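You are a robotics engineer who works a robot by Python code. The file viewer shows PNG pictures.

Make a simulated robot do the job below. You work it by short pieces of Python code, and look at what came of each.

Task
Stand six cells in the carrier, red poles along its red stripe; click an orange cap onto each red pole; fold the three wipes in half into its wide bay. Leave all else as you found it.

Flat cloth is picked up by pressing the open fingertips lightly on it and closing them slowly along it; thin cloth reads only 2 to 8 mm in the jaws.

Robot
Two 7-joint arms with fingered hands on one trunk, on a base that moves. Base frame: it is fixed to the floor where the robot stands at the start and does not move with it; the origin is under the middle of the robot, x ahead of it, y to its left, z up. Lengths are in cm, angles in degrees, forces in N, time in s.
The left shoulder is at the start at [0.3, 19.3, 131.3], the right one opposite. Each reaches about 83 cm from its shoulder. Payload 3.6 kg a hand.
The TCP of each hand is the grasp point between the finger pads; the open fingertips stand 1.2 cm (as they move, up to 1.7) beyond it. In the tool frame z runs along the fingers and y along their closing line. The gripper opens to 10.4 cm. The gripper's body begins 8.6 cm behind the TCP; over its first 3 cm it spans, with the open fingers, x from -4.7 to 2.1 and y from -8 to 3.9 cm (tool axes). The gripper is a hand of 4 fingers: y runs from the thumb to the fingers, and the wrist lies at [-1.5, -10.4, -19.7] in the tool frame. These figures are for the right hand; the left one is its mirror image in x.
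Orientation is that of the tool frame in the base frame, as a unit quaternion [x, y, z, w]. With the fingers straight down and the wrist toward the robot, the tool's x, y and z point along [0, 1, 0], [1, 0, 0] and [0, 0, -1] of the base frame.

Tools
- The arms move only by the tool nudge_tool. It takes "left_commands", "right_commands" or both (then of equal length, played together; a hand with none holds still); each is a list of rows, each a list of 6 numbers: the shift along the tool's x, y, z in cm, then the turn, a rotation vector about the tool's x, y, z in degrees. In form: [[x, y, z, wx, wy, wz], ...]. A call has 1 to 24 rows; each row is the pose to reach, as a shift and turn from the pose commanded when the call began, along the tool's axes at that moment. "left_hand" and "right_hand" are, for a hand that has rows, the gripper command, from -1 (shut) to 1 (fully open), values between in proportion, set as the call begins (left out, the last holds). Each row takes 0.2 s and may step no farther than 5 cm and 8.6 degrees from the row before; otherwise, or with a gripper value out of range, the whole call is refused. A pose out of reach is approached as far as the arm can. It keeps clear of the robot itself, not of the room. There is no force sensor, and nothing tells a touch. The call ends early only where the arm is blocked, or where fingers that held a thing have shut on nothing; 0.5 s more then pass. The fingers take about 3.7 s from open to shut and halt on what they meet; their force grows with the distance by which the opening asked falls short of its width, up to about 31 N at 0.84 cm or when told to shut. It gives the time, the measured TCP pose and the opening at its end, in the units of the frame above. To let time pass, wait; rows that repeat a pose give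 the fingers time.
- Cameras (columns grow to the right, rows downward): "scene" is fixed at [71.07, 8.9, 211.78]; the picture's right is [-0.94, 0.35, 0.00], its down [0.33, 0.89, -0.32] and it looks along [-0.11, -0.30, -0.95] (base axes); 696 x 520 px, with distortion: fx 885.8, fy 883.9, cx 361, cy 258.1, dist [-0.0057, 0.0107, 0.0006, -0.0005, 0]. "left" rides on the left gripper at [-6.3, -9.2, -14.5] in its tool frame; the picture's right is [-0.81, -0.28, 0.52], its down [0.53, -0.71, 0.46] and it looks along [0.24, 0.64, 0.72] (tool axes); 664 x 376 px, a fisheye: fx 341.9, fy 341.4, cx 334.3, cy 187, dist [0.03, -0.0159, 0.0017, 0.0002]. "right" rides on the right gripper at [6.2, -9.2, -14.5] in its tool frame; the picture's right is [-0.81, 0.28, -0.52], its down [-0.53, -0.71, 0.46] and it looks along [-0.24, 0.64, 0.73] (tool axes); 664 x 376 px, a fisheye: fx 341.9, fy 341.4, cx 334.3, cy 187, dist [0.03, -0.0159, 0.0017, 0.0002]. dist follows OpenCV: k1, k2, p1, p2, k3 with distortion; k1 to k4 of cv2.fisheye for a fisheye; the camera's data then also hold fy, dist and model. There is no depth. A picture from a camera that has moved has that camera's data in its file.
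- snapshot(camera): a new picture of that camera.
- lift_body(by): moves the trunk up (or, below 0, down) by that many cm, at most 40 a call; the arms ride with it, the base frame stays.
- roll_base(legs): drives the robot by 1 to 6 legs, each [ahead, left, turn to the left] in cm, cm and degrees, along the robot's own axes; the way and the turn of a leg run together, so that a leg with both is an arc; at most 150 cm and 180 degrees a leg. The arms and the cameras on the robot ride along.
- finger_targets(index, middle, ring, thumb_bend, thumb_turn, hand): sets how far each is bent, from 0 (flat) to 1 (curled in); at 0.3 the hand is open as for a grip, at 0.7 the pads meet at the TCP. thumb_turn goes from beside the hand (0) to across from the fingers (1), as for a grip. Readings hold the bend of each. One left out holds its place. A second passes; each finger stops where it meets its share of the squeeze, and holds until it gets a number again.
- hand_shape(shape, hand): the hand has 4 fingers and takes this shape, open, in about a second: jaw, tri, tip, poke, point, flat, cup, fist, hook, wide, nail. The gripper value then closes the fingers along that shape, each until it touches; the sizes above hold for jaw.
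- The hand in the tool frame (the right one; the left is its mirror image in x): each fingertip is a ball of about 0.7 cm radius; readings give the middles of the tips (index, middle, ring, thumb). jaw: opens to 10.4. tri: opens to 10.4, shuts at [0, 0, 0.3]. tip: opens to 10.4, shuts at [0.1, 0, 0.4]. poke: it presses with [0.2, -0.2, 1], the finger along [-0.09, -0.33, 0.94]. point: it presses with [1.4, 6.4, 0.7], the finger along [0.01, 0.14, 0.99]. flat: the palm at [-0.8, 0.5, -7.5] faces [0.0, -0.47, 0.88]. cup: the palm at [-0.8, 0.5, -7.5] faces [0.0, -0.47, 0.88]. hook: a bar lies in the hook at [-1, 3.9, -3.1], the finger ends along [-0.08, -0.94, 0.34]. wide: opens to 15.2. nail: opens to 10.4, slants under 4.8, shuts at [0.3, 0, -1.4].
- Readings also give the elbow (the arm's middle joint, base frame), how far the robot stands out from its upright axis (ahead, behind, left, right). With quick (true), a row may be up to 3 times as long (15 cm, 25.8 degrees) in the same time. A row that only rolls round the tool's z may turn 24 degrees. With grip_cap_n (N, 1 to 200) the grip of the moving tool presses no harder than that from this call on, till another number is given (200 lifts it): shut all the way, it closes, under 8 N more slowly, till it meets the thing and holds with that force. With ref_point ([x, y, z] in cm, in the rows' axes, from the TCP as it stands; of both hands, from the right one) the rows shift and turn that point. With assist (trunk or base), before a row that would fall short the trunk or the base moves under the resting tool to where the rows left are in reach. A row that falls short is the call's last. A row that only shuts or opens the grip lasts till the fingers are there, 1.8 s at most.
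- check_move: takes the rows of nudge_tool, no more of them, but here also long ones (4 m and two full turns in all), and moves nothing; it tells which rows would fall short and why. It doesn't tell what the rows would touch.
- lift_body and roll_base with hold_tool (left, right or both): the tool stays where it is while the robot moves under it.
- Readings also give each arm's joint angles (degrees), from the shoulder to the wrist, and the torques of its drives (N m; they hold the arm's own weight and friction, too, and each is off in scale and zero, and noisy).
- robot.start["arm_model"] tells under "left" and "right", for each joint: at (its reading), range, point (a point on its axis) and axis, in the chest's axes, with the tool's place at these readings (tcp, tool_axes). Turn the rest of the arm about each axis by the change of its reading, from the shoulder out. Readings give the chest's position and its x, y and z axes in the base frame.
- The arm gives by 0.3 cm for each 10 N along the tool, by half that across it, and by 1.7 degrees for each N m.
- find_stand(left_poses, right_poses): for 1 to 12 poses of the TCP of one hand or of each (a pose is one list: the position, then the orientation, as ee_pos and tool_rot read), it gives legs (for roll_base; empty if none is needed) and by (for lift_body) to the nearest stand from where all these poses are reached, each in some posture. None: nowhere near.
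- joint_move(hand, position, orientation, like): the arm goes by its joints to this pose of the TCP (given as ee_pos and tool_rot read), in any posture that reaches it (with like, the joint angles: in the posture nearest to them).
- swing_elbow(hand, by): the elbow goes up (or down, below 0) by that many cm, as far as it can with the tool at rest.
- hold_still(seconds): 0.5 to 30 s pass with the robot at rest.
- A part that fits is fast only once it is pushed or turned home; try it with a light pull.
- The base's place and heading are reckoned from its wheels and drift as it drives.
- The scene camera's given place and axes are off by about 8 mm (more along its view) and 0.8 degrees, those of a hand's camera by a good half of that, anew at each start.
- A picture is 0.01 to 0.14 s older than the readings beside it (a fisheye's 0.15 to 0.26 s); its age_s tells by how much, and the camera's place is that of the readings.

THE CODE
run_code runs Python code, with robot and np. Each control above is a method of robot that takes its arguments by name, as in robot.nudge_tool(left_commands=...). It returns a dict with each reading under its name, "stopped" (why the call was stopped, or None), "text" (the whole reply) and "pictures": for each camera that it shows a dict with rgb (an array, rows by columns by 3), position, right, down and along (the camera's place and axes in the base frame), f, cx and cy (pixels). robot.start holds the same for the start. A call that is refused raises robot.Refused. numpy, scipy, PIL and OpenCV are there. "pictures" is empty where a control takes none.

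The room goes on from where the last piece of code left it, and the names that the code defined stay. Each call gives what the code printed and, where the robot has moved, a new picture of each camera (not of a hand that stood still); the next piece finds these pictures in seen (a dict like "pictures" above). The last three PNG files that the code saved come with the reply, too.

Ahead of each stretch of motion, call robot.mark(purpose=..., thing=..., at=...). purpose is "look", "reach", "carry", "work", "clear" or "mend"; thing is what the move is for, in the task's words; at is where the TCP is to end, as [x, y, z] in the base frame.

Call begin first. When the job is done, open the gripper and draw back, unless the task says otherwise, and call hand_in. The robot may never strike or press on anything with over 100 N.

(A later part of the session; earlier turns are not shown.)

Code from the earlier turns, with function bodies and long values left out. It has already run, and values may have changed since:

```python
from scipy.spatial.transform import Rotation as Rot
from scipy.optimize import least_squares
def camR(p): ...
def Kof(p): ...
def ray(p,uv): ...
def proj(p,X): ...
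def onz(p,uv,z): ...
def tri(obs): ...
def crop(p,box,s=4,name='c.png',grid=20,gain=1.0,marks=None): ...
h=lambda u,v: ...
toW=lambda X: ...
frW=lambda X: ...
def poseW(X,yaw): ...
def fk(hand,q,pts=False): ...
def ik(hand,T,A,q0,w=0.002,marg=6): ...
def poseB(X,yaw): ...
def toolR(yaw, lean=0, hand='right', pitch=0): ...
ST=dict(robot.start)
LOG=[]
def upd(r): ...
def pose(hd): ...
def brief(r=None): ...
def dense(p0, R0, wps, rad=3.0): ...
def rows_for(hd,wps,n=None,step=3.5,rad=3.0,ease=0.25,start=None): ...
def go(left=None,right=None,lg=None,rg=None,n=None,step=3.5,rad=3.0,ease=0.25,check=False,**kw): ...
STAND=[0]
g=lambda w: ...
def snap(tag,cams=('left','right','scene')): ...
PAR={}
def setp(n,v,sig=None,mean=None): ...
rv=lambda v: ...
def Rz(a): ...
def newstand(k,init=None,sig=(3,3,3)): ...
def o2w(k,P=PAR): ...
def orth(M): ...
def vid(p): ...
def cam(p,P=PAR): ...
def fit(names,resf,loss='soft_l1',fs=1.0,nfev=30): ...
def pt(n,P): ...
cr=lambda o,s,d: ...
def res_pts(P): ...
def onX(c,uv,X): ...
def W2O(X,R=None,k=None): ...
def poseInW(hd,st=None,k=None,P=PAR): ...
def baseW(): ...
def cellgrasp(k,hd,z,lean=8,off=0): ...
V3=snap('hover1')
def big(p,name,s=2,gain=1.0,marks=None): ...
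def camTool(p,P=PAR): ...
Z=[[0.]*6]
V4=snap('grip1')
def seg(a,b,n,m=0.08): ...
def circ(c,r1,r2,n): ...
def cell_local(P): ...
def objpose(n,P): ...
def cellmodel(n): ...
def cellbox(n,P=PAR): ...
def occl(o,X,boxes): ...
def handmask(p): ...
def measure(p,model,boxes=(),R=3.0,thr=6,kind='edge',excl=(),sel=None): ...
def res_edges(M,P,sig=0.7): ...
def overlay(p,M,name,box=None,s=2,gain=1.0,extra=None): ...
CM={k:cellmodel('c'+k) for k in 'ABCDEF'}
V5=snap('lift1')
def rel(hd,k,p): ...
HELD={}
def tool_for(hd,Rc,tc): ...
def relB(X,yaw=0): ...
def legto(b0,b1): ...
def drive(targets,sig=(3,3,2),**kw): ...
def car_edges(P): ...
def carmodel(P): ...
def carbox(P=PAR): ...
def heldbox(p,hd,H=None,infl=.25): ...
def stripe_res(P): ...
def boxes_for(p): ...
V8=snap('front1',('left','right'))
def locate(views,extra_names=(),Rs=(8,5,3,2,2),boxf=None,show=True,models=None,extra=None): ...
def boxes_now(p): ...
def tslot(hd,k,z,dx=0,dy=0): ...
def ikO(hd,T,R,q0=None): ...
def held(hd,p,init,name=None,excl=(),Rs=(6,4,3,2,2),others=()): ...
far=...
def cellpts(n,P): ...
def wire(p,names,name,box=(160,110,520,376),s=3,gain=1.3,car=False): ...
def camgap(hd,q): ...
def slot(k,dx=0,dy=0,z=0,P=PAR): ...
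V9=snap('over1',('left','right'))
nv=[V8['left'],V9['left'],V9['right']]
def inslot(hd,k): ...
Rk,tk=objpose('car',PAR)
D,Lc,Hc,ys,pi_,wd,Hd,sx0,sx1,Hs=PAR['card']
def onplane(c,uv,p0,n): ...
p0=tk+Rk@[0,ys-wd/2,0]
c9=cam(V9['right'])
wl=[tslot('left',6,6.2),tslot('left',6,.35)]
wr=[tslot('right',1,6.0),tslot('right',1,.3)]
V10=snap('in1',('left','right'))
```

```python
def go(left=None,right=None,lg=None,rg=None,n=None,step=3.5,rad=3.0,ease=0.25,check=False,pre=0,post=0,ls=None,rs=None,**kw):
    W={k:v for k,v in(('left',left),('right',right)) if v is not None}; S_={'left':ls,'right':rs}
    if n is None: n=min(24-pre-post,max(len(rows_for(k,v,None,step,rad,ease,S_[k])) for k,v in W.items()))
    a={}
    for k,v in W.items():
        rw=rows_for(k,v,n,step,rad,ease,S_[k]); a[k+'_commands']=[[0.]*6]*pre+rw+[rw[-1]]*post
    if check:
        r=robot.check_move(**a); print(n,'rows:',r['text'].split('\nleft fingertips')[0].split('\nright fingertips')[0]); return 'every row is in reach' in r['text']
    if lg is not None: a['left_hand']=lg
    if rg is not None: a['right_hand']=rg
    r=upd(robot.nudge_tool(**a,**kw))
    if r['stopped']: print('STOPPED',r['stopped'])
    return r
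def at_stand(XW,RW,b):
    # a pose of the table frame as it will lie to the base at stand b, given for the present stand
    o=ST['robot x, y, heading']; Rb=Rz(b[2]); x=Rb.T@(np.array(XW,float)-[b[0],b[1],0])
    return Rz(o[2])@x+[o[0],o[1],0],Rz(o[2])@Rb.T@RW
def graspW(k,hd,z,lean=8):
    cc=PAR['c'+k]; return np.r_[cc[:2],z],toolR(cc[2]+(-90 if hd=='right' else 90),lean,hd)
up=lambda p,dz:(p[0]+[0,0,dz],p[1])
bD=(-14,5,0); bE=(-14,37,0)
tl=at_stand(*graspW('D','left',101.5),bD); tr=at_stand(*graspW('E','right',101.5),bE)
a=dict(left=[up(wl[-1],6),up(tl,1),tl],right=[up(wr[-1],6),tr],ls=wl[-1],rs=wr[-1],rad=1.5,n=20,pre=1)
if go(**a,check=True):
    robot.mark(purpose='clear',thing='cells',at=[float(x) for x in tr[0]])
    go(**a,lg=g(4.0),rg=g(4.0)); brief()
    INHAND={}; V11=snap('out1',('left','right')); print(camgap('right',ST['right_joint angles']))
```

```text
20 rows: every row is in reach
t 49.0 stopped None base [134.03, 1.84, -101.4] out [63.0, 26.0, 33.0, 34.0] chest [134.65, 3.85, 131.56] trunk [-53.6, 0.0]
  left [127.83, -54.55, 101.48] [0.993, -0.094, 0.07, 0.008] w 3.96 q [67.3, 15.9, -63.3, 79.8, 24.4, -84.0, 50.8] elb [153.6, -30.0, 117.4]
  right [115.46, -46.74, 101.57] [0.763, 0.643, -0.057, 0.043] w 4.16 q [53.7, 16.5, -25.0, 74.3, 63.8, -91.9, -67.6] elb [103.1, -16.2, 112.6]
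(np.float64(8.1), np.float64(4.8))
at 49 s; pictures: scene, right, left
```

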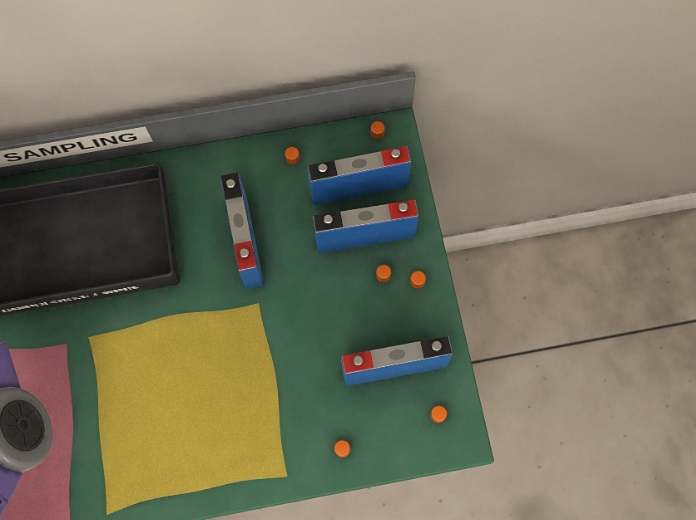

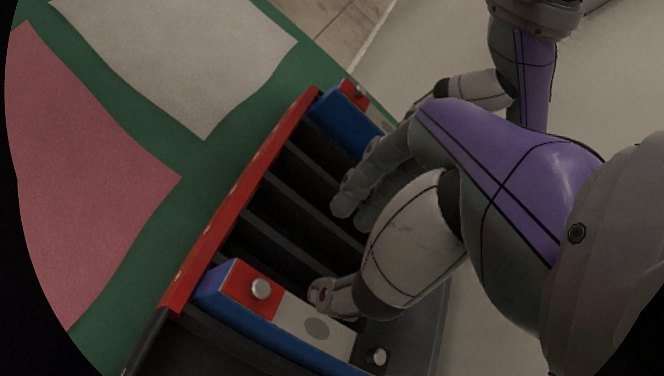

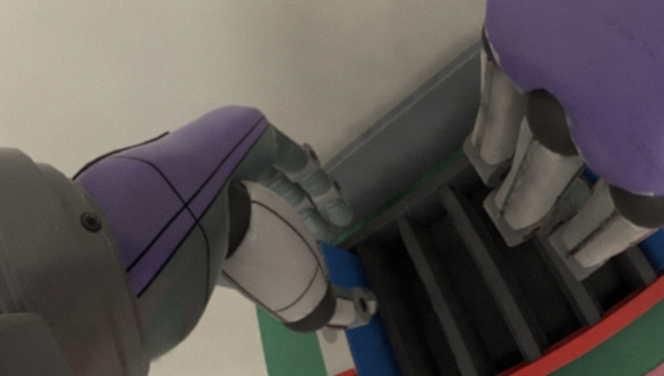

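```python
def setslot(k,s):
    R,t=slot(s); setp('c'+k,[t[0],t[1],PAR['car'][2]+180,.6],[.5,.5,3,.3])
setslot('B',6); setslot('F',1)
V11['right']['excl']=[(400,0,664,135)]; V11['left']['excl']=[(455,0,664,290)]
for Rr in (6,4,3,2):
    M=[m for p in V11.values() for k in 'BF' for m in [measure(p,CM[k],boxes_now(p),R=Rr)] if m]
    fit(['cB','cF'],lambda P:res_edges(M,P),loss='cauchy',nfev=8,fs=max(1,Rr/2))
def where(k,s):
    Rk=objpose('car',PAR)[0]; print(k,'in slot',s,'offset',Rk.T@(objpose('c'+k,PAR)[1]-slot(s)[1]),'turn',round((PAR['c'+k][2]-PAR['car'][2])%360-180,2))
where('B',6); where('F',1)
overlay(V11['right'],M,'c.png',gain=2)
robot.mark(purpose='reach',thing='cell',at=[float(x) for x in W2O(graspW('D','left',101.5)[0])])
drive([(-14.5,5,0)],sig=(2,2,2)); brief(); print(baseW())
V12=snap('standD')
```

```text
B in slot 6 offset [ 0.05 -0.12  1.12] turn 1.46
F in slot 1 offset [0.12 0.03 0.74] turn 0.49
legs [[-0.95, -79.48, 0.59]] stopped None
t 56.5 stopped None base [56.62, 17.65, -100.5] out [63.0, 26.0, 33.0, 34.0] chest [56.83, 19.7, 131.56] trunk [-53.7, 0.0]
  left [50.72, -38.77, 101.49] [0.994, -0.088, 0.07, 0.007] w 3.96 q [67.3, 15.9, -63.3, 79.8, 24.5, -84.0, 50.8] elb [76.1, -13.9, 117.4]
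  right [38.25, -31.16, 101.55] [0.759, 0.647, -0.057, 0.044] w 4.16 q [53.8, 16.4, -25.0, 74.1, 63.8, -91.9, -67.7] elb [25.5, -0.7, 112.7]
[-14.15   5.47   0.31]
at 56 s; pictures: scene, right, left, c.png
```

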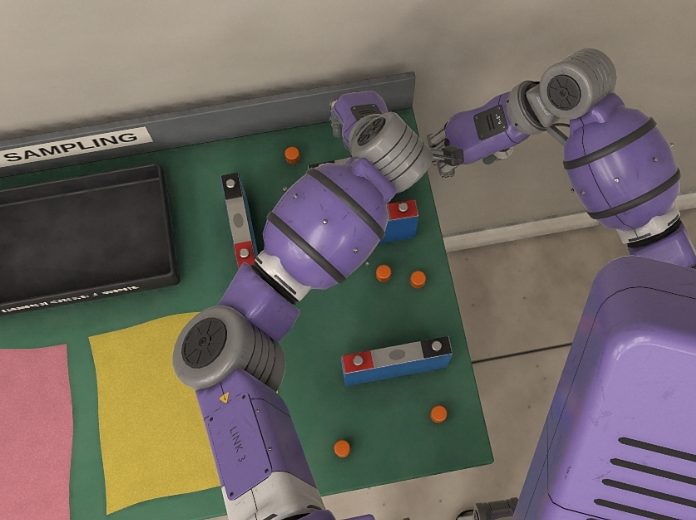

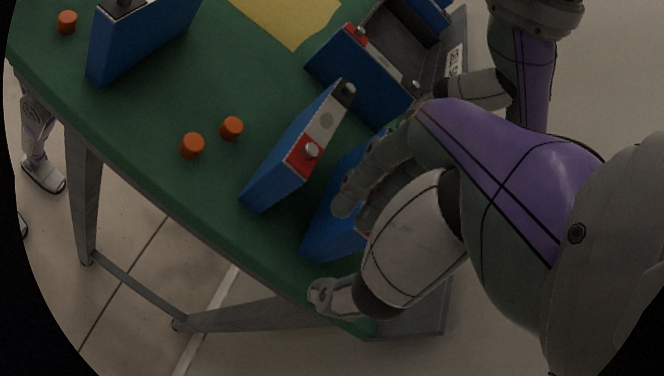

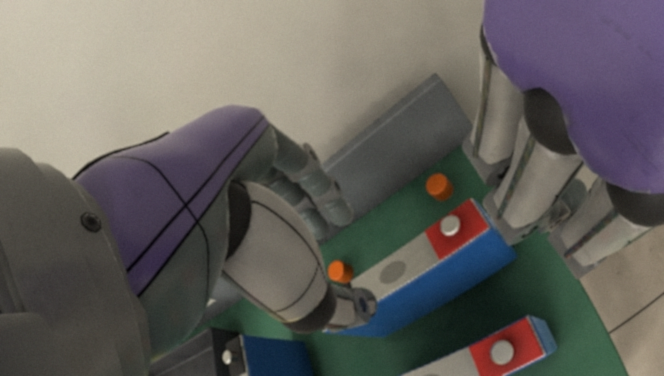

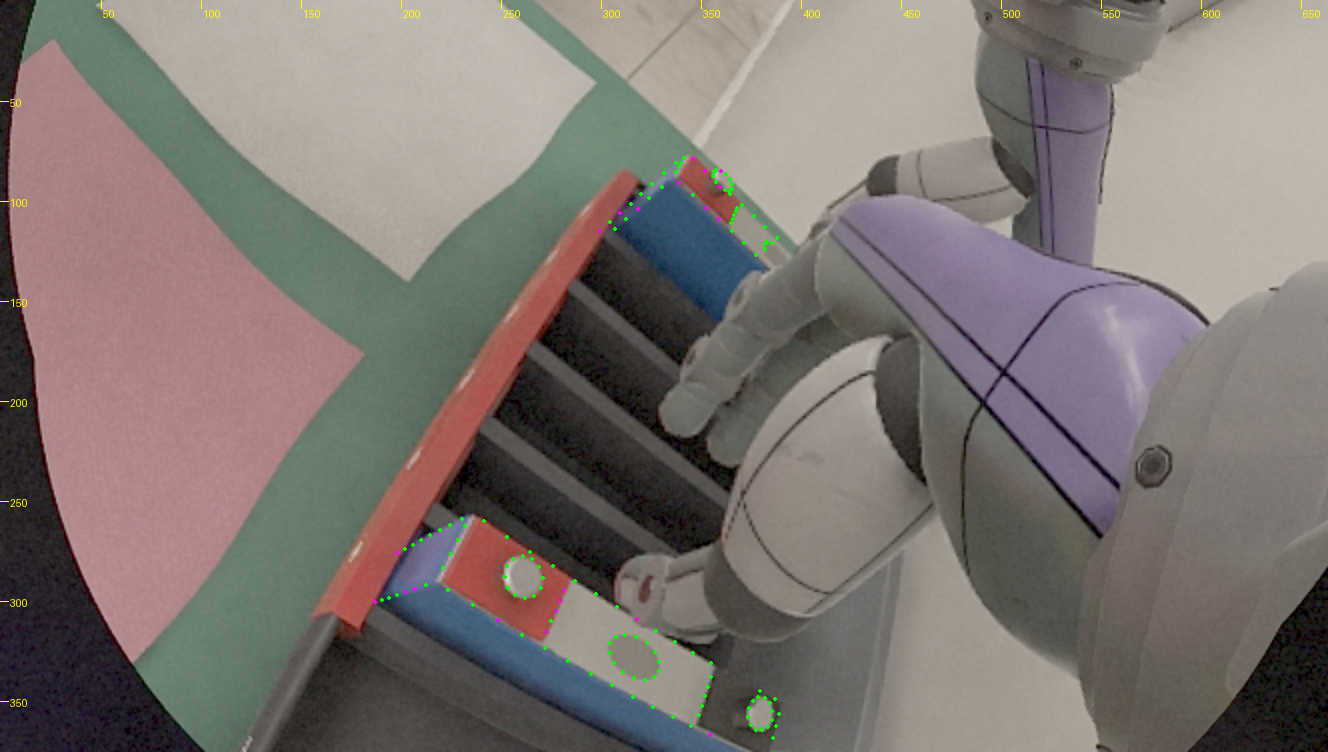

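```python
def init_stand(obs):
    fit([f's{STAND[0]}'],lambda P:np.concatenate([(proj(cam(p,P),[pt(n,P) for n in d])-np.array(list(d.values()))).ravel()/1.5 for p,d in obs])); print('init',baseW())
V12['right']['excl']=[(400,0,664,135),(0,0,25,376)]; V12['left']['excl']=[(460,0,664,200),(480,0,664,285)]
init_stand([(V12['left'],dict(Dr=(450,224),Cr=(502,352),k6=(438,183),k5=(339,268))),(V12['right'],dict(Cr=(312,149),Cb=(350,88),k3=(192,141),k4=(232,124)))])
M=locate([V12['left'],V12['right']],models=[(CM[k],6) for k in 'ACDE'],Rs=(4,3,2))
overlay(V12['left'],M,'left.png'); overlay(V12['right'],M,'right.png',gain=1.7)
gD=W2O(*graspW('D','left',93.6)); print(gD[0],pose('left')[0])
```

```text
Traceback (most recent call last):
  File "code12", line 41, in fit
    s=least_squares(f,np.concatenate([PAR[n] for n in names]),max_nfev=nfev,x_scale=1.0)
  File "code12", line 38, in f
    P=un(x); r=resf(P)
               ~~~~^^^
  File "code35", line 3, in <lambda>
    fit([f's{STAND[0]}'],lambda P:np.concatenate([(proj(cam(p,P),[pt(n,P) for n in d])-np.array(list(d.values()))).ravel()/1.5 for p,d in obs])); print('init',baseW())
                                                        ~~~^^^^^
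  File "code12", line 27, in cam
    i=vid(p); m=P['m_'+p['cam']]+(P[f'v{i}'] if p['cam']!='scene' else 0)
                                  ~^^^^^^^^^
KeyError: 'v32'
at 56 s; pictures: none, as the robot has not moved
```

```python
_snap=snap
def snap(tag,cams=('left','right','scene')):
    o=_snap(tag,cams)
    for p in o.values(): vid(p)
    return o
for p in LOG: vid(p)
init_stand([(V12['left'],dict(Dr=(450,224),Cr=(502,352),k6=(438,183),k5=(339,268))),(V12['right'],dict(Cr=(312,149),Cb=(350,88),k3=(192,141),k4=(232,124)))])
M=locate([V12['left'],V12['right']],models=[(CM[k],6) for k in 'ACDE'],Rs=(4,3,2))
overlay(V12['left'],M,'left.png'); overlay(V12['right'],M,'right.png',gain=1.7)
gD=W2O(*graspW('D','left',93.6)); print(gD[0],pose('left')[0])
```

```text
init [-14.57   4.35   1.05]
stand [ 0.09 -0.56  1.42] [0.06 0.04 0.06] base [-14.63   4.88   0.37] n 417 med px 0.34
[ 50.94 -39.44  93.6 ] [ 50.72 -38.77 101.49]
at 56 s; pictures: left.png, right.png
```

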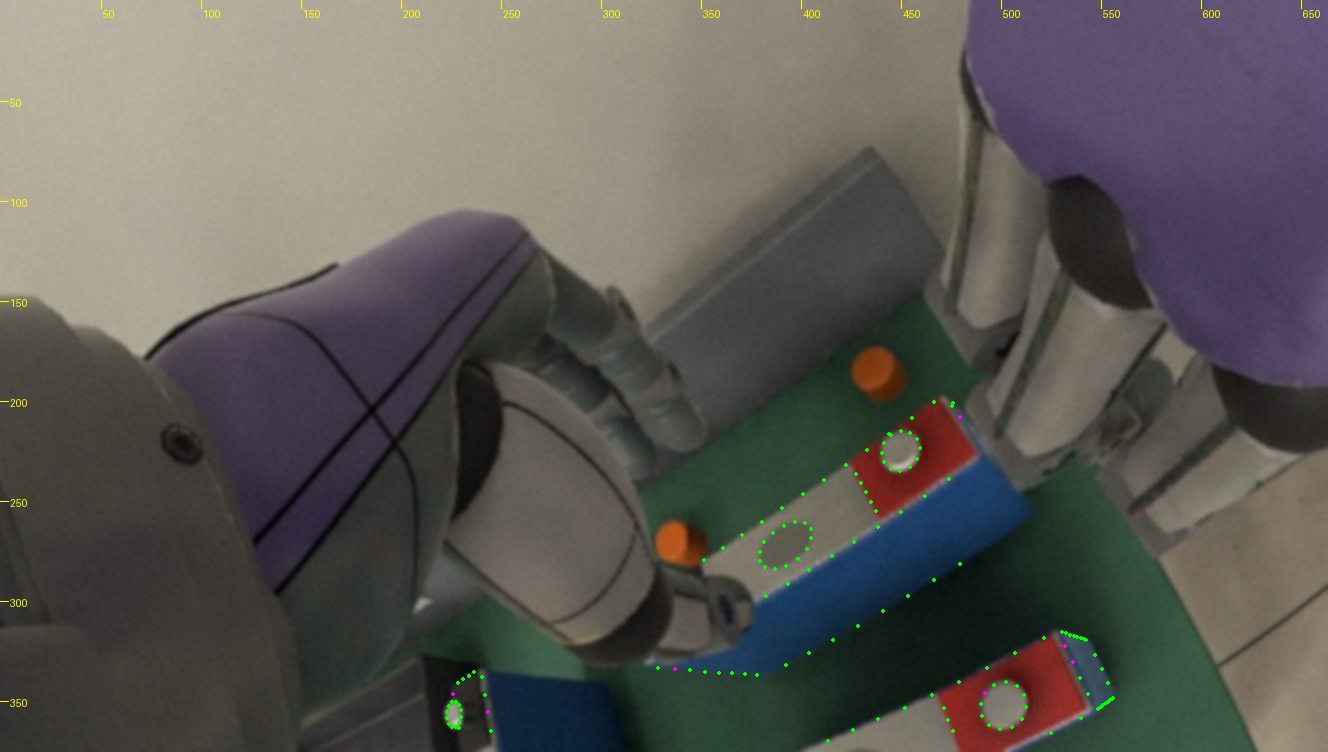

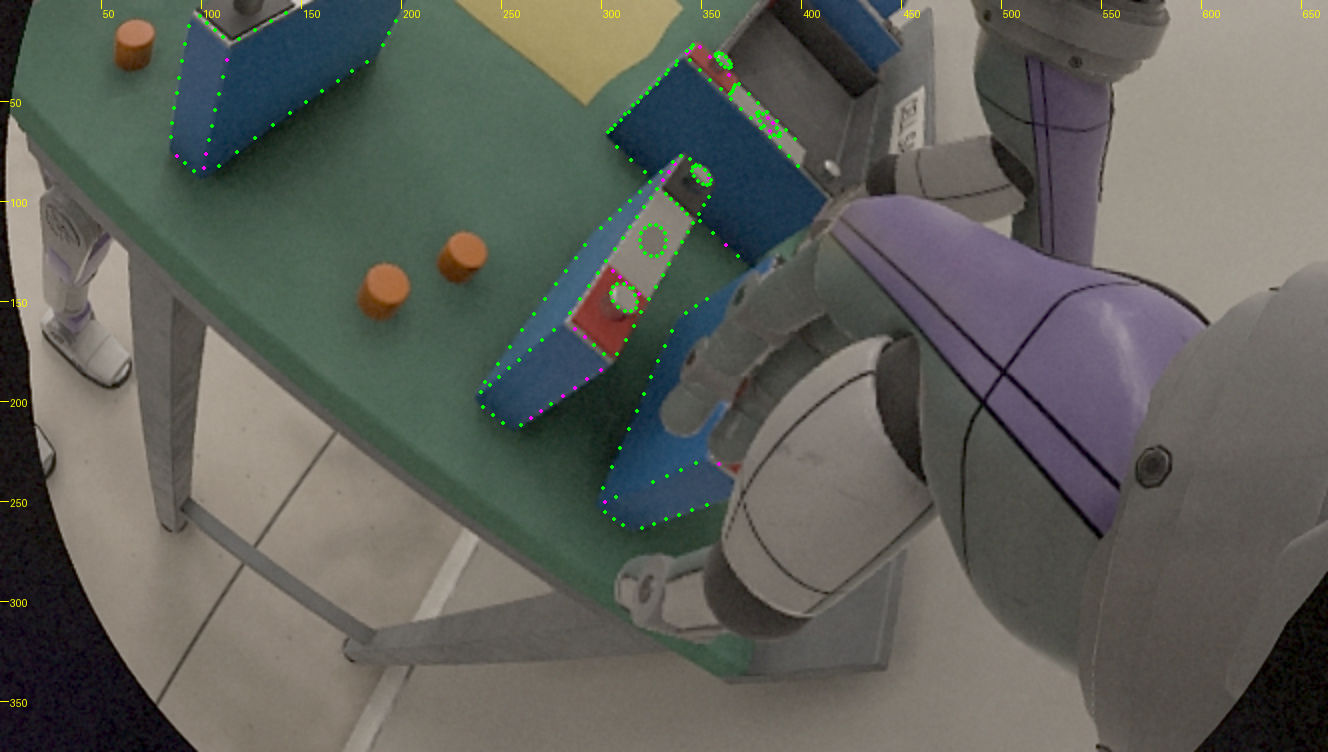

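```python
def go2(L=None,R=None,lg=None,rg=None,check=False,**kw):
    # L, R: ready rows; the shorter list is padded with its last row
    W={k:list(v) for k,v in(('left',L),('right',R)) if v is not None}; n=max(len(v) for v in W.values())
    a={k+'_commands':v+[v[-1]]*(n-len(v)) for k,v in W.items()}
    if check:
        r=robot.check_move(**a); print(n,'rows:',r['text'].split('\nleft fingertips')[0].split('\nright fingertips')[0]); return 'every row is in reach' in r['text']
    if lg is not None: a['left_hand']=lg
    if rg is not None: a['right_hand']=rg
    r=upd(robot.nudge_tool(**a,**kw))
    if r['stopped']: print('STOPPED',r['stopped'])
    return r
bE=(-14,46,0); tr=at_stand(*graspW('E','right',101.5),bE); print(ikO('right',*tr),camgap('right',ikO('right',*tr)[0]))
Lr=rows_for('left',[up(gD,5),gD],n=8,rad=1,ease=.35); Rr_=rows_for('right',[tr],n=5,ease=.3)
if go2(Lr,Rr_,check=True):
    robot.mark(purpose='reach',thing='cell',at=[float(x) for x in gD[0]])
    go2(Lr,Rr_); brief()
    go2(L=Z,lg=-1); print(ST['left_width'],ST['left_fingertips']); V13=snap('gripD',('left',))
```

```text
(array([ 53.,  24., -20.,  71.,  69., -95., -76.]), np.float64(0.0), array([ 21.69,   1.1 , 113.45])) (np.float64(8.4), np.float64(4.2))
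8 rows: every row is in reach
t 58.9 stopped None base [56.6, 17.65, -100.5] out [64.0, 26.0, 32.0, 39.0] chest [56.74, 19.72, 131.56] trunk [-53.7, 0.0]
  left [50.9, -39.49, 93.66] [0.994, -0.088, 0.07, 0.007] w 3.96 q [61.6, 13.7, -65.2, 70.3, 19.4, -73.1, 51.5] elb [75.1, -12.3, 114.6]
  right [29.87, -29.64, 101.54] [0.762, 0.644, -0.054, 0.048] w 4.16 q [53.0, 24.2, -20.3, 71.7, 68.9, -94.6, -75.4] elb [21.5, 1.3, 113.4]
1.84 [[-0.31, 1.54, 0.33], [1.12, 1.66, 0.37], [2.8, 1.61, -0.05], [0.04, -1.96, 0.34]]
at 61 s; pictures: scene, right, left
```

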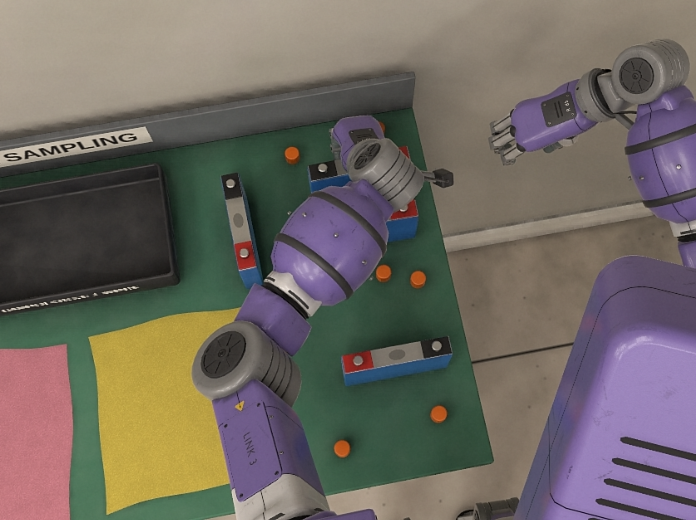

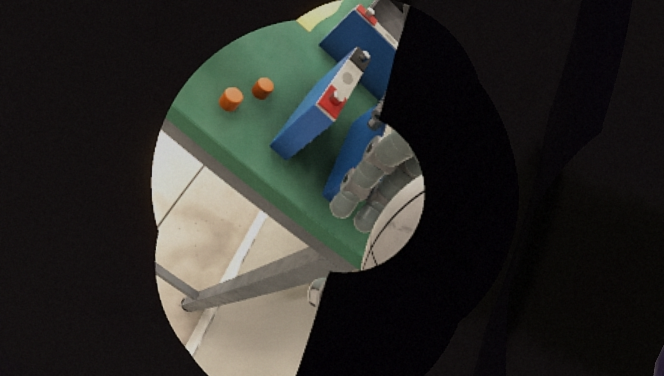

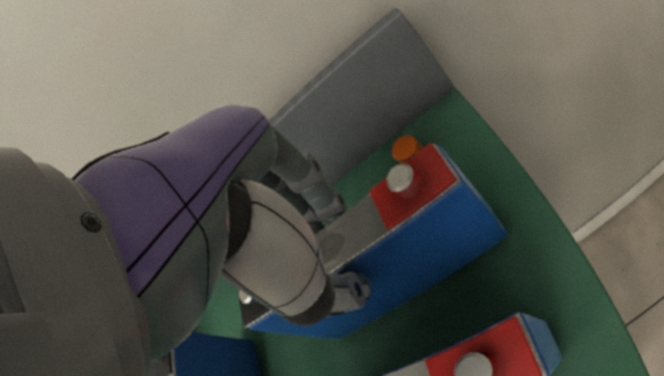

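```python
def ik_elb(hd,T,R,ez,q0=None):
    C=np.array(ST['chest position']); CA=np.array(ST['chest axes']).T; Tc=CA.T@(T-C); Ac=CA.T@R
    q0=np.array(ST[hd+'_joint angles'] if q0 is None else q0,float)
    def f(q):
        t,a,P=fk(hd,q,True); return np.r_[t-Tc,30*Rot.from_matrix(a@Ac.T).as_rotvec(),.3*((CA@P[3]+C)[2]-ez)]
    q=least_squares(f,q0).x; return q.round(0),CA@fk(hd,q,True)[2][3]+C,camgap(hd,q)
for dz in (0,3,5,7,9): print(dz,ik_elb('right',*pose('right'),113.4+dz))
INHAND={'left':'D'}
HELD['left']=held('left',V13['left'],rel('left','D',V13['left']),Rs=(10,7,4,3,2))
pl=pose('left'); X,R_=relB((54.5,7,98.5),180); tl=tool_for('left',R_,X); print(tl[0])
a=dict(left=[up(pl,12.5),tl],rad=1.5,n=22)
if go(**a,check=True):
    robot.mark(purpose='carry',thing='cell',at=[float(x) for x in tl[0]])
    go(**a); brief(); print(camgap('left',ST['left_joint angles']))
```

```text
0 (array([ 53.,  24., -20.,  72.,  69., -95., -75.]), array([ 21.48,   1.25, 113.4 ]), (np.float64(8.3), np.float64(4.3)))
3 (array([ 59.,  33., -38.,  72.,  83., -84., -73.]), array([ 17.95,   1.92, 116.4 ]), (np.float64(7.4), np.float64(5.7)))
5 (array([ 63.,  37., -48.,  72.,  91., -78., -73.]), array([ 16.44,   2.05, 118.4 ]), (np.float64(6.8), np.float64(6.4)))
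7 (array([ 68.,  40., -58.,  72.,  98., -73., -73.]), array([ 15.35,   2.03, 120.4 ]), (np.float64(6.2), np.float64(7.0)))
9 (array([ 73.,  42., -69.,  72., 104., -68., -74.]), array([ 14.59,   1.89, 122.4 ]), (np.float64(5.6), np.float64(7.5)))
left held [ 42.41   9.65  85.68   0.25  -0.39 -89.61] n 65 med 0.47
   in tool: top centre [-0.07 -0.19 -1.12] u [-0.99 -0.   -0.14] up [ 0.14 -0.01 -0.99]
[ 53.33 -37.39 106.44]
22 rows: every row is in reach
t 65.5 stopped None base [56.6, 17.65, -100.5] out [59.0, 26.0, 38.0, 39.0] chest [56.74, 19.67, 131.56] trunk [-53.7, 0.0]
  left [53.38, -37.47, 106.42] [-0.64, 0.765, -0.05, -0.056] w 1.68 q [73.1, 24.9, -53.8, 66.3, 86.7, -76.8, -61.2] elb [80.9, -15.0, 121.2]
  right [29.88, -29.71, 101.51] [0.762, 0.644, -0.054, 0.048] w 4.16 q [53.0, 24.2, -20.3, 71.6, 68.9, -94.5, -75.4] elb [21.5, 1.2, 113.4]
(np.float64(6.6), np.float64(6.8))
at 66 s; pictures: scene, left
```

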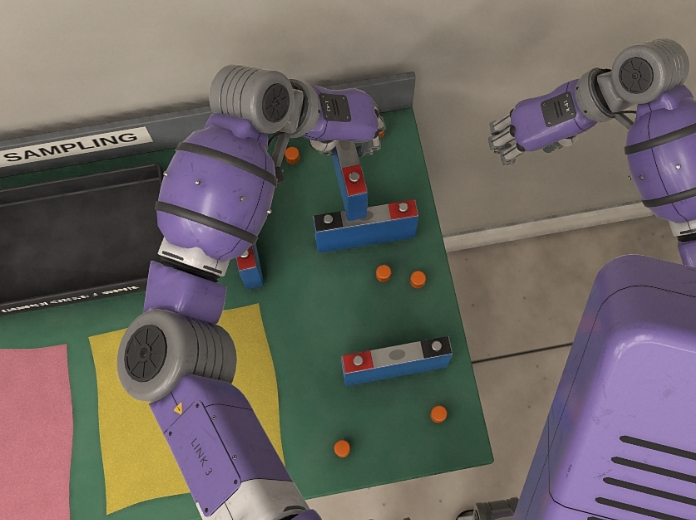

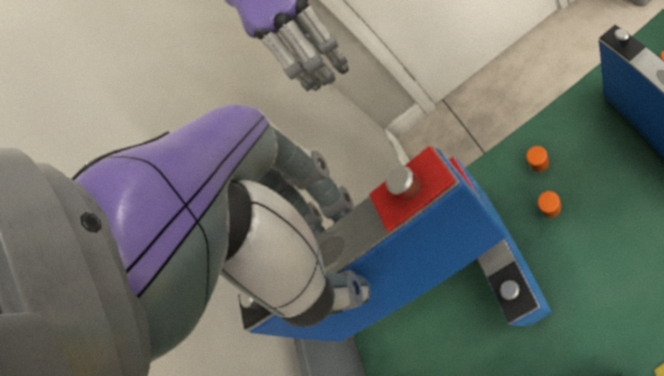

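```python
robot.mark(purpose='reach',thing='cell',at=[float(x) for x in W2O(graspW('E','right',101.5)[0])])
upd(robot.swing_elbow(hand='right',by=5)); print(ST['stopped'],camgap('right',ST['right_joint angles']))
drive([bE],sig=(1.5,1.5,1.5)); brief(); print(baseW())
V14=snap('standE')
```

```text
None (np.float64(6.9), np.float64(6.3))
legs [[0.76, 41.13, -0.37]] stopped None
t 71.1 stopped None base [96.17, 9.39, -100.6] out [59.0, 26.0, 38.0, 44.0] chest [96.53, 11.45, 131.59] trunk [-53.7, -0.1]
  left [93.18, -45.72, 106.43] [-0.641, 0.764, -0.05, -0.056] w 1.6 q [73.1, 24.8, -53.9, 66.1, 86.7, -76.8, -61.3] elb [120.7, -23.2, 121.2]
  right [69.65, -37.98, 101.47] [0.761, 0.644, -0.055, 0.046] w 4.16 q [62.5, 36.3, -46.9, 71.2, 89.6, -79.2, -72.7] elb [56.5, -6.3, 118.2]
[-13.98  45.28   0.27]
at 71 s; pictures: scene, right, left
```

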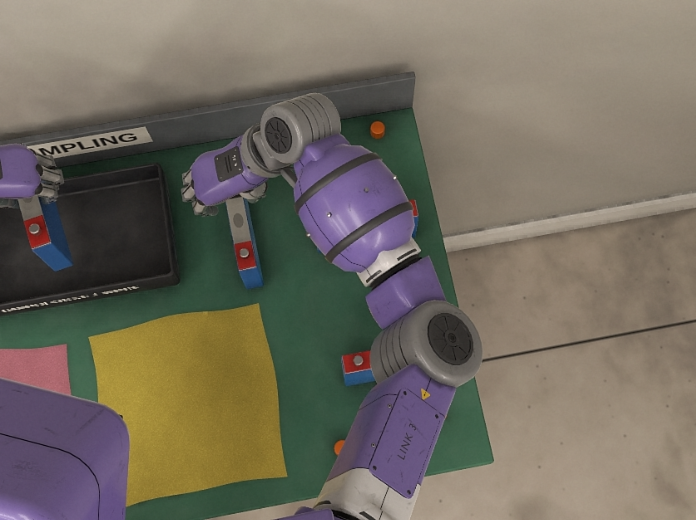

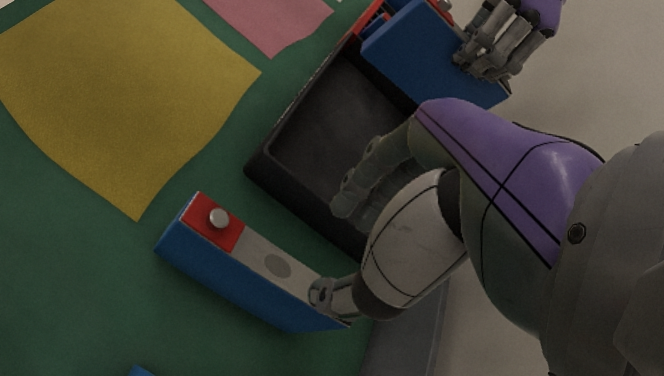

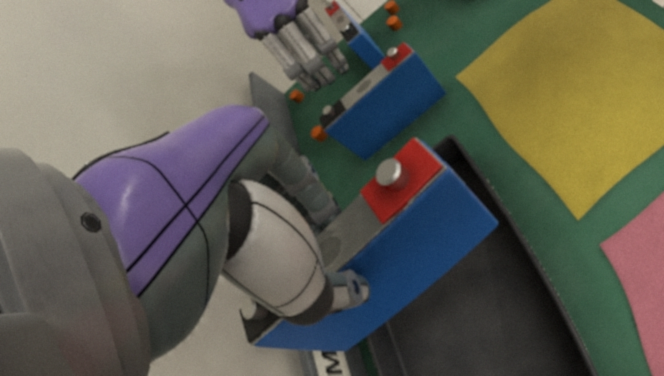

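```python
print(ST['left_fingertips'],ST['left_bend'])
V14['right']['excl']=[(440,0,664,95)]; V14['left']['excl']=[(220,0,352,92)]
init_stand([(V14['right'],dict(Er=(219,216),Ev=(277,265),y1=(136,221),y4=(261,72))),(V14['left'],dict(Er=(391,52),y1=(457,77),y4=(578,218)))])
HELD['left']=held('left',V14['left'],HELD['left'],'c.png',Rs=(16,12,7,4,3,2))
M=locate([V14['left'],V14['right']],models=[(CM['E'],6)],Rs=(4,3,2))
gE=W2O(*graspW('E','right',93.6)); print(gE[0],pose('right')[0])
```

```text
[[-0.25, 1.73, 0.29], [1.22, 1.51, 0.37], [2.76, 1.27, 0.01], [0.17, -1.99, 0.26]] [0.63, 0.64, 0.66, 0.61, 1.0]
init [-13.82  45.65   0.14]
left held [  40.89   53.19   98.32   -0.37   -0.64 -171.45] n 76 med 0.5
   in tool: top centre [ 0.25 -0.17 -0.9 ] u [-0.98  0.14 -0.16] up [ 0.16  0.   -0.99]
stand [0.6  0.26 1.44] [0.12 0.07 0.13] base [-13.86  45.62   0.29] n 206 med px 0.33
[ 69.58 -37.69  93.6 ] [ 69.65 -37.98 101.47]
at 71 s; pictures: c.png
```

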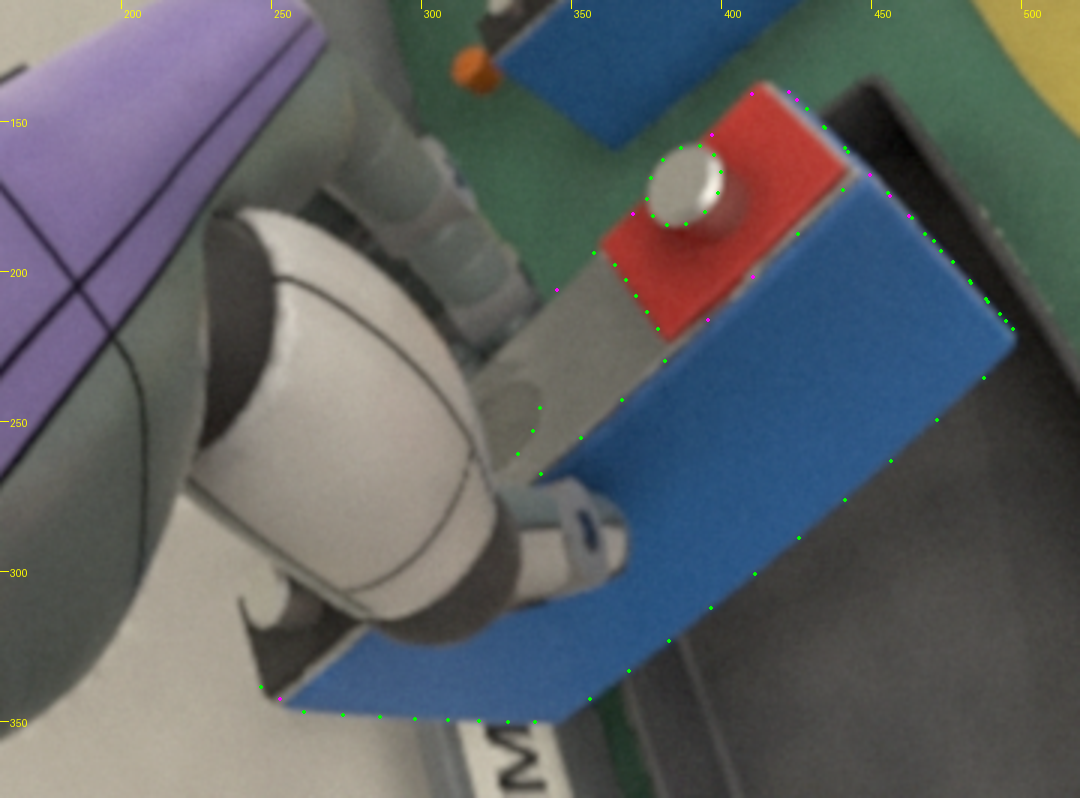

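```python
gE=W2O(*graspW('E','right',93.5))
robot.mark(purpose='reach',thing='cell',at=[float(x) for x in gE[0]])
go(right=[up(gE,5),gE],n=6,rad=1,ease=.35)
go2(R=Z,rg=-1); print(ST['right_width'],ST['right_fingertips'],ST['right_ee_pos'],ST['left_fingertips'])
V15=snap('gripE',('right',)); INHAND['right']='E'
assert 1.5<ST['right_width']<2.3
pr=pose('right'); Rh=rel('right','E',V15['right']); HELD['right']=Rh
X,R_=relB((54.5,-9,98.7),180); tr=tool_for('right',R_,X)
robot.mark(purpose='carry',thing='cell',at=[float(x) for x in tr[0]])
go(right=[up(pr,12.5),tr],rad=2.5,n=9); brief(); print(ST['left_fingertips'],ST['right_fingertips'],camgap('right',ST['right_joint angles']))
```

```text
2.2 [[0.53, 1.9, 0.38], [-1.02, 1.9, 0.34], [-2.77, 1.94, -0.02], [-0.03, -1.72, 0.19]] [69.62, -37.67, 93.69] [[-0.89, 1.58, 0.45], [1.22, 1.51, 0.37], [2.81, 1.48, -0.26], [0.2, -1.99, 0.33]]
t 77.4 stopped None base [96.19, 9.38, -100.6] out [59.0, 26.0, 38.0, 38.0] chest [96.57, 11.37, 131.57] trunk [-53.7, -0.1]
  left [93.22, -45.78, 106.4] [-0.641, 0.764, -0.05, -0.055] w 1.48 q [73.1, 24.8, -53.9, 66.2, 86.7, -76.9, -61.2] elb [120.7, -23.2, 121.2]
  right [77.33, -42.6, 106.75] [0.766, 0.639, -0.054, 0.045] w 1.96 q [71.9, 24.8, -49.7, 65.4, 85.6, -80.5, -63.7] elb [61.3, -11.7, 120.8]
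[[-0.93, 1.69, 0.41], [1.22, 1.51, 0.37], [2.67, 1.25, -0.17], [-0.08, -1.93, 0.29]] [[0.53, 1.9, 0.38], [-1.11, 1.74, 0.43], [-2.64, 1.56, -0.02], [0.14, -1.72, 0.22]] (np.float64(6.9), np.float64(6.3))
at 77 s; pictures: scene, right
```

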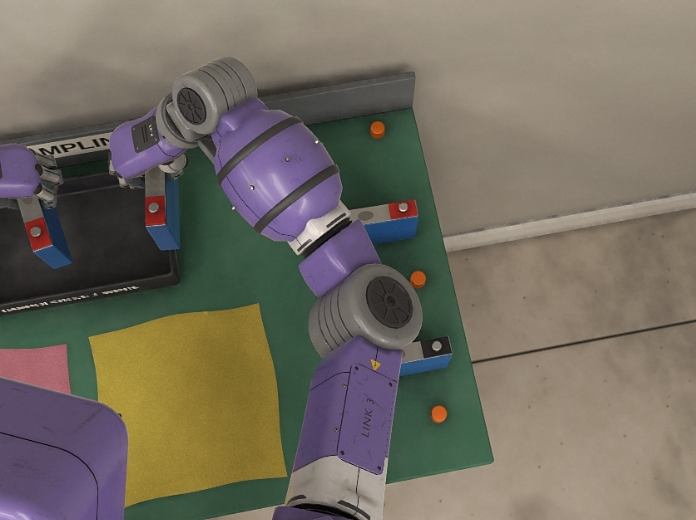

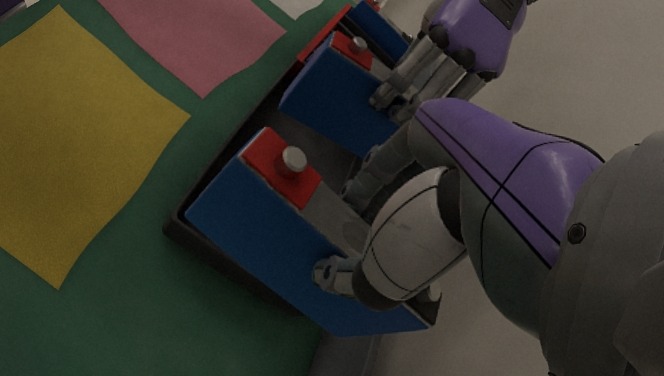

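```python
V16=snap('carry2',('left','right'))
HELD['left']=held('left',V16['left'],HELD['left'],'left.png',Rs=(12,7,4,3,2)); HELD['right']=held('right',V16['right'],HELD['right'],'right.png',Rs=(16,12,7,4,3,2))
crop(V16['right'],(260,0,520,170),s=5,gain=2.2,name='c.png')
```

```text
left held [  41.46   53.54   98.11   -0.99    4.12 -170.49] n 64 med 0.38
   in tool: top centre [ 0.08 -0.14 -0.72] u [-0.99  0.15 -0.08] up [ 0.08  0.02 -1.  ]
right held [  40.74   36.98   98.64   -0.34   -0.95 -186.24] n 75 med 0.63
   in tool: top centre [-0.26 -0.03 -0.89] u [ 0.98  0.12 -0.16] up [-0.16 -0.01 -0.99]
at 77 s; pictures: left.png, right.png, c.png
```

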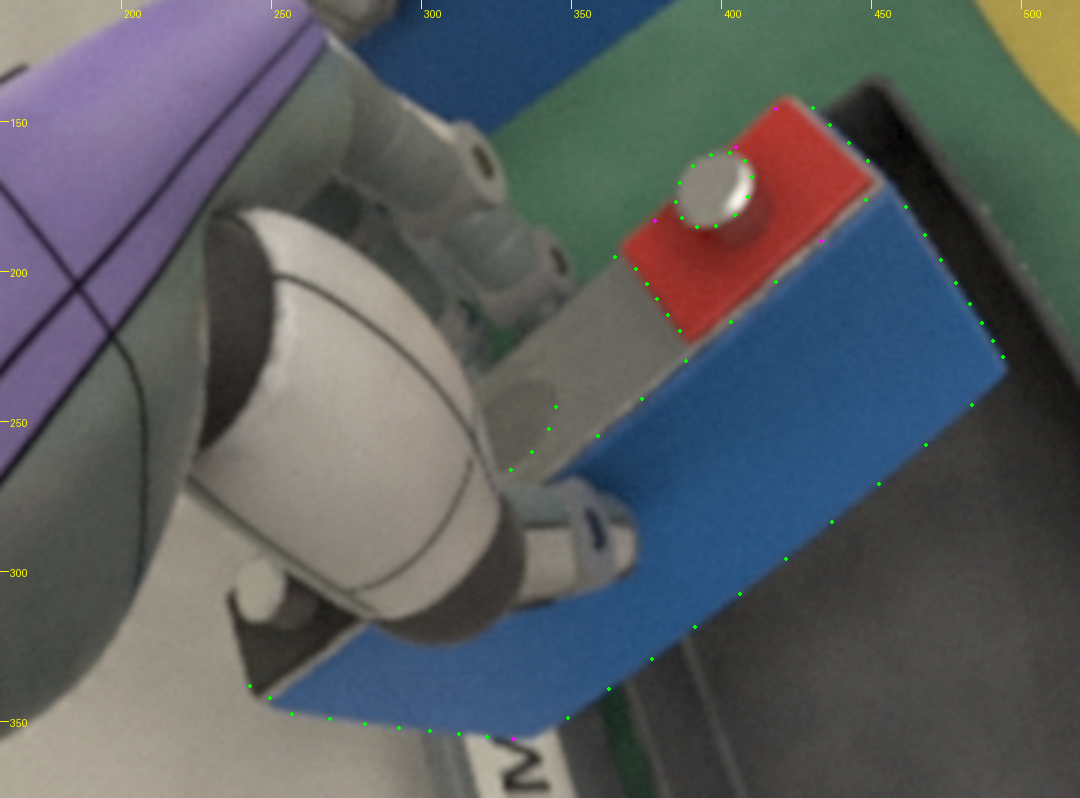

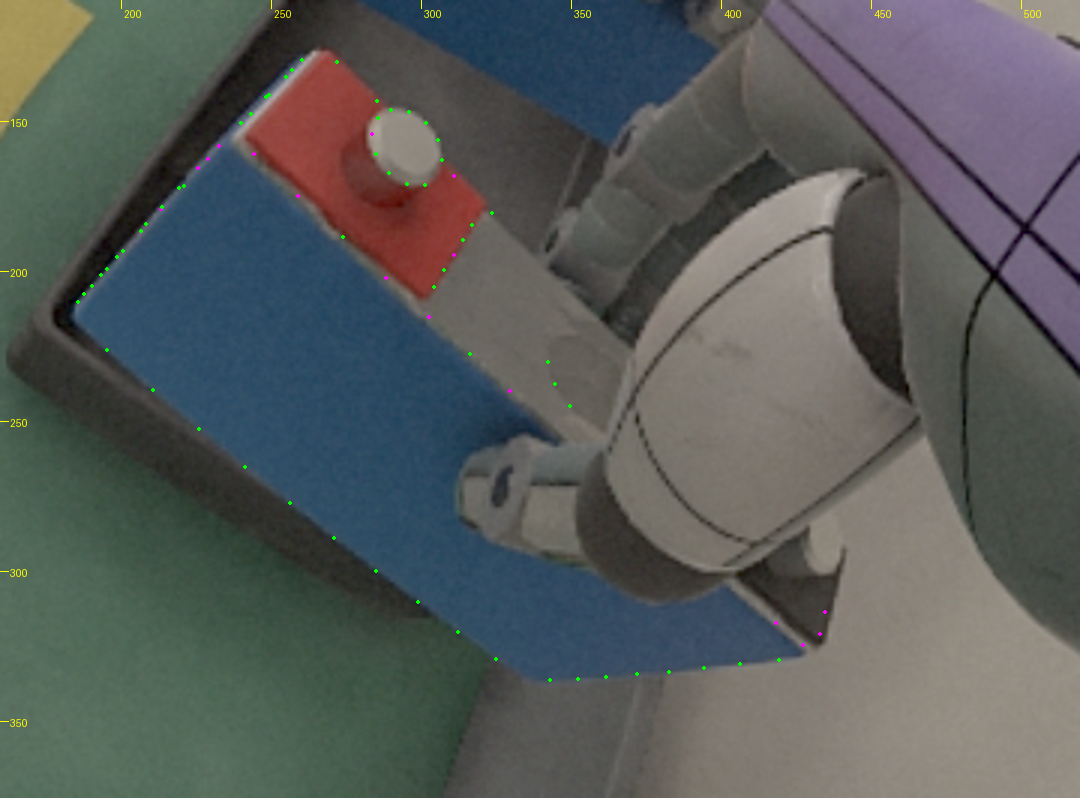

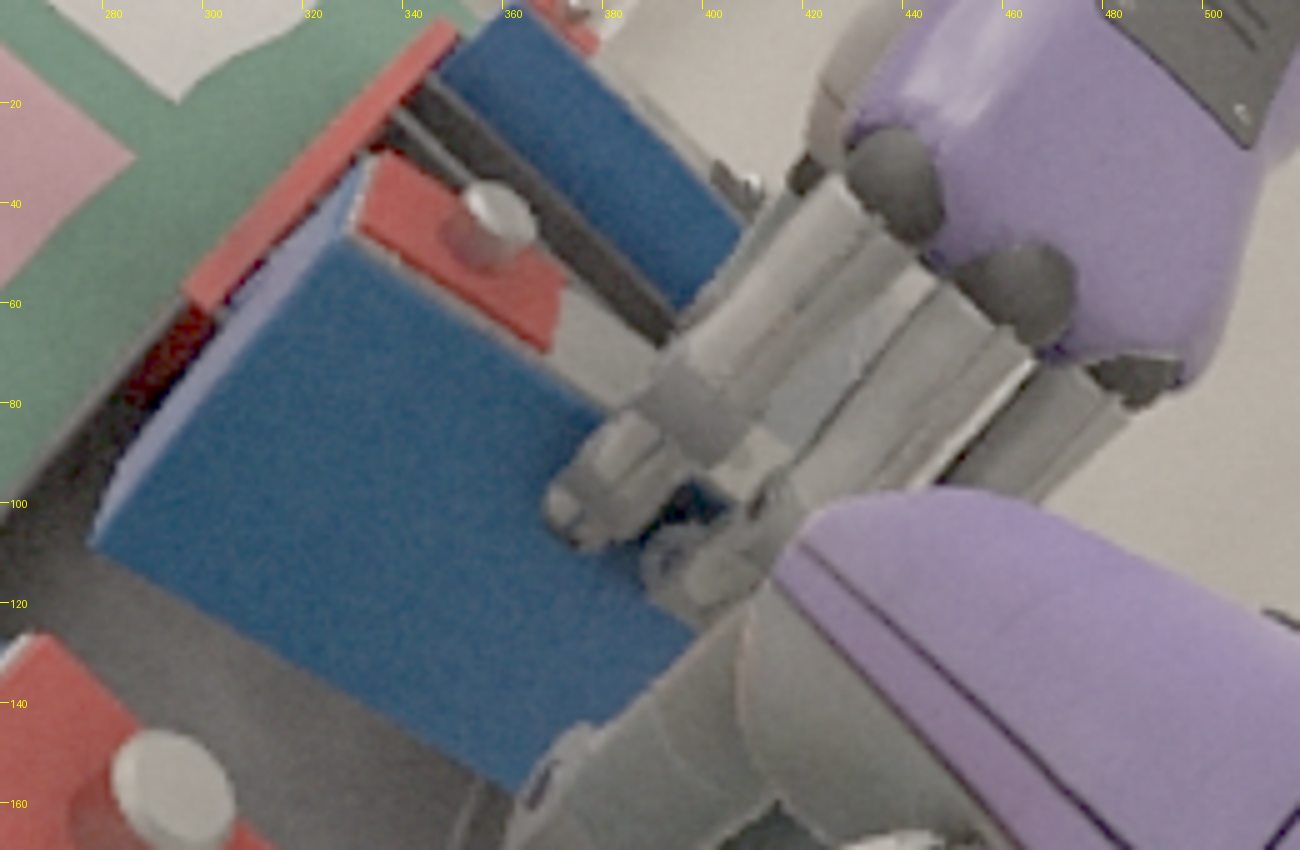

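```python
X,R_=relB((54.5,7,99.5),180); tl=tool_for('left',R_,X)
X,R_=relB((54.5,-7.5,99.2),180); tr=tool_for('right',R_,X)
robot.mark(purpose='carry',thing='cells',at=[float(x) for x in W2O(slot(5,z=22)[1])])
go(left=[tl],right=[tr],n=3)
drive([(-12.7,84.2,-0.9)],sig=(1.5,1.5,1.5)); brief(); print(baseW(),ST['left_fingertips'],ST['right_fingertips'])
V17=snap('slots2',('left','right'))
```

```text
legs [[0.95, 38.55, -1.19]] stopped None
t 83.8 stopped None base [134.4, 1.34, -102.2] out [61.0, 26.0, 36.0, 37.0] chest [134.82, 2.7, 131.57] trunk [-53.7, 0.0]
  left [129.78, -53.87, 107.98] [-0.568, 0.821, -0.015, -0.043] w 1.6 q [77.2, 20.0, -52.9, 55.0, 92.3, -85.7, -72.3] elb [155.5, -33.3, 123.0]
  right [115.77, -50.93, 107.34] [0.738, 0.671, -0.059, 0.05] w 1.92 q [73.5, 22.3, -50.0, 62.6, 86.9, -83.1, -69.2] elb [100.2, -20.5, 121.39]
[-13.18  84.68  -1.31] [[-0.72, 1.75, 0.42], [1.19, 1.67, 0.36], [2.81, 1.43, -0.18], [0.01, -1.99, 0.32]] [[0.56, 1.78, 0.41], [-1.11, 1.74, 0.43], [-2.75, 1.71, 0.02], [-0.07, -1.8, 0.23]]
at 84 s; pictures: scene, right, left
```

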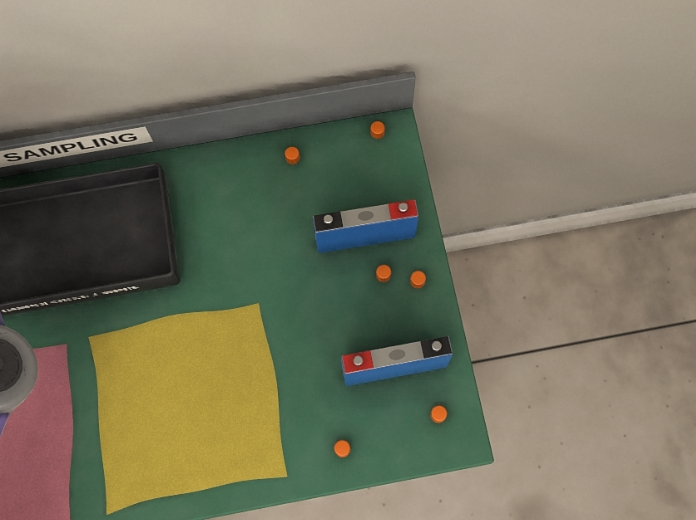

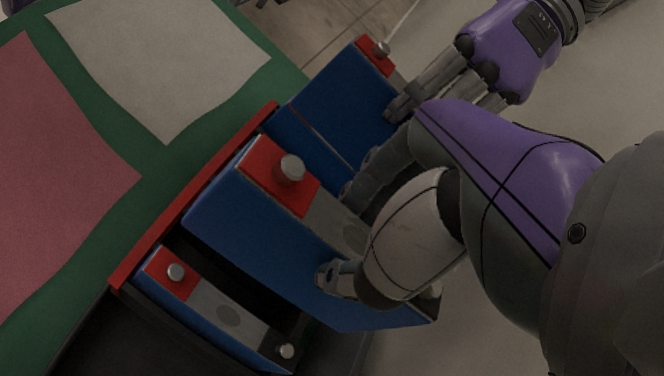

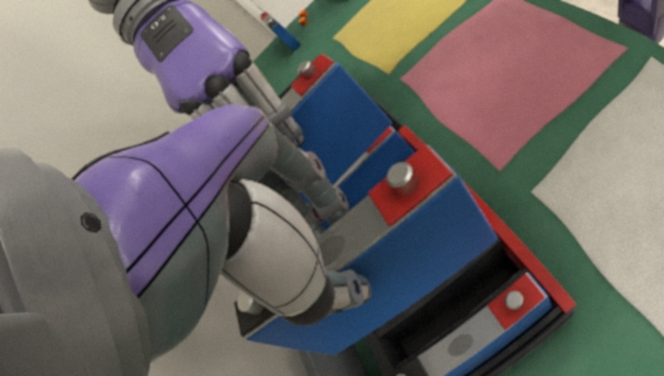

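```python
V17['right']['excl']=[(380,0,664,125)]; V17['left']['excl']=[(80,0,305,145)]
HELD['left']=held('left',V17['left'],HELD['left'],Rs=(10,7,4,3,2)); HELD['right']=held('right',V17['right'],HELD['right'],Rs=(10,7,4,3,2))
init_stand([(V17['right'],dict(Fr=(176,271),Fv=(229,316),Fb=(286,351),yp2=(141,179))),(V17['left'],dict(Br=(514,299),Bv=(461,344),yp1=(401,78)))])
M=locate([V17['left'],V17['right']],extra_names=['cB','cF'],models=[(carmodel,4),(CM['B'],6),(CM['F'],6)],Rs=(6,4,3,2))
where('B',6); where('F',1); inslot('left',5); inslot('right',2)
overlay(V17['left'],M,'left.png',box=(300,60,600,376),s=3.5,gain=1.5); overlay(V17['right'],M,'right.png',box=(80,60,380,376),s=3.5,gain=2)
```

```text
left held [ 42.11  90.8   99.68  -1.07   0.63 176.35] n 61 med 0.66
   in tool: top centre [ 0.15 -0.06 -0.73] u [-0.99  0.11 -0.07] up [ 0.08  0.04 -1.  ]
right held [ 41.83  76.24  99.12  -0.13  -0.58 182.64] n 74 med 0.57
   in tool: top centre [-0.37 -0.06 -0.76] u [ 0.98  0.05 -0.16] up [-0.16 -0.01 -0.99]
init [-13.    84.89  -1.84]
stand [0.86 1.   1.19] [0.07 0.04 0.07] base [-12.97  84.79  -1.56] n 354 med px 0.28
B in slot 6 offset [0.02 0.18 0.74] turn -0.58
F in slot 1 offset [-0.05  0.02  0.67] turn 0.32
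left slot 5 offset [ 0.05 -0.03 14.09] turn [ 1.05 -0.65 -3.  ]
right slot 2 offset [-0.07 -0.92 13.52] turn [0.11 0.58 3.29]
at 84 s; pictures: left.png, right.png
```

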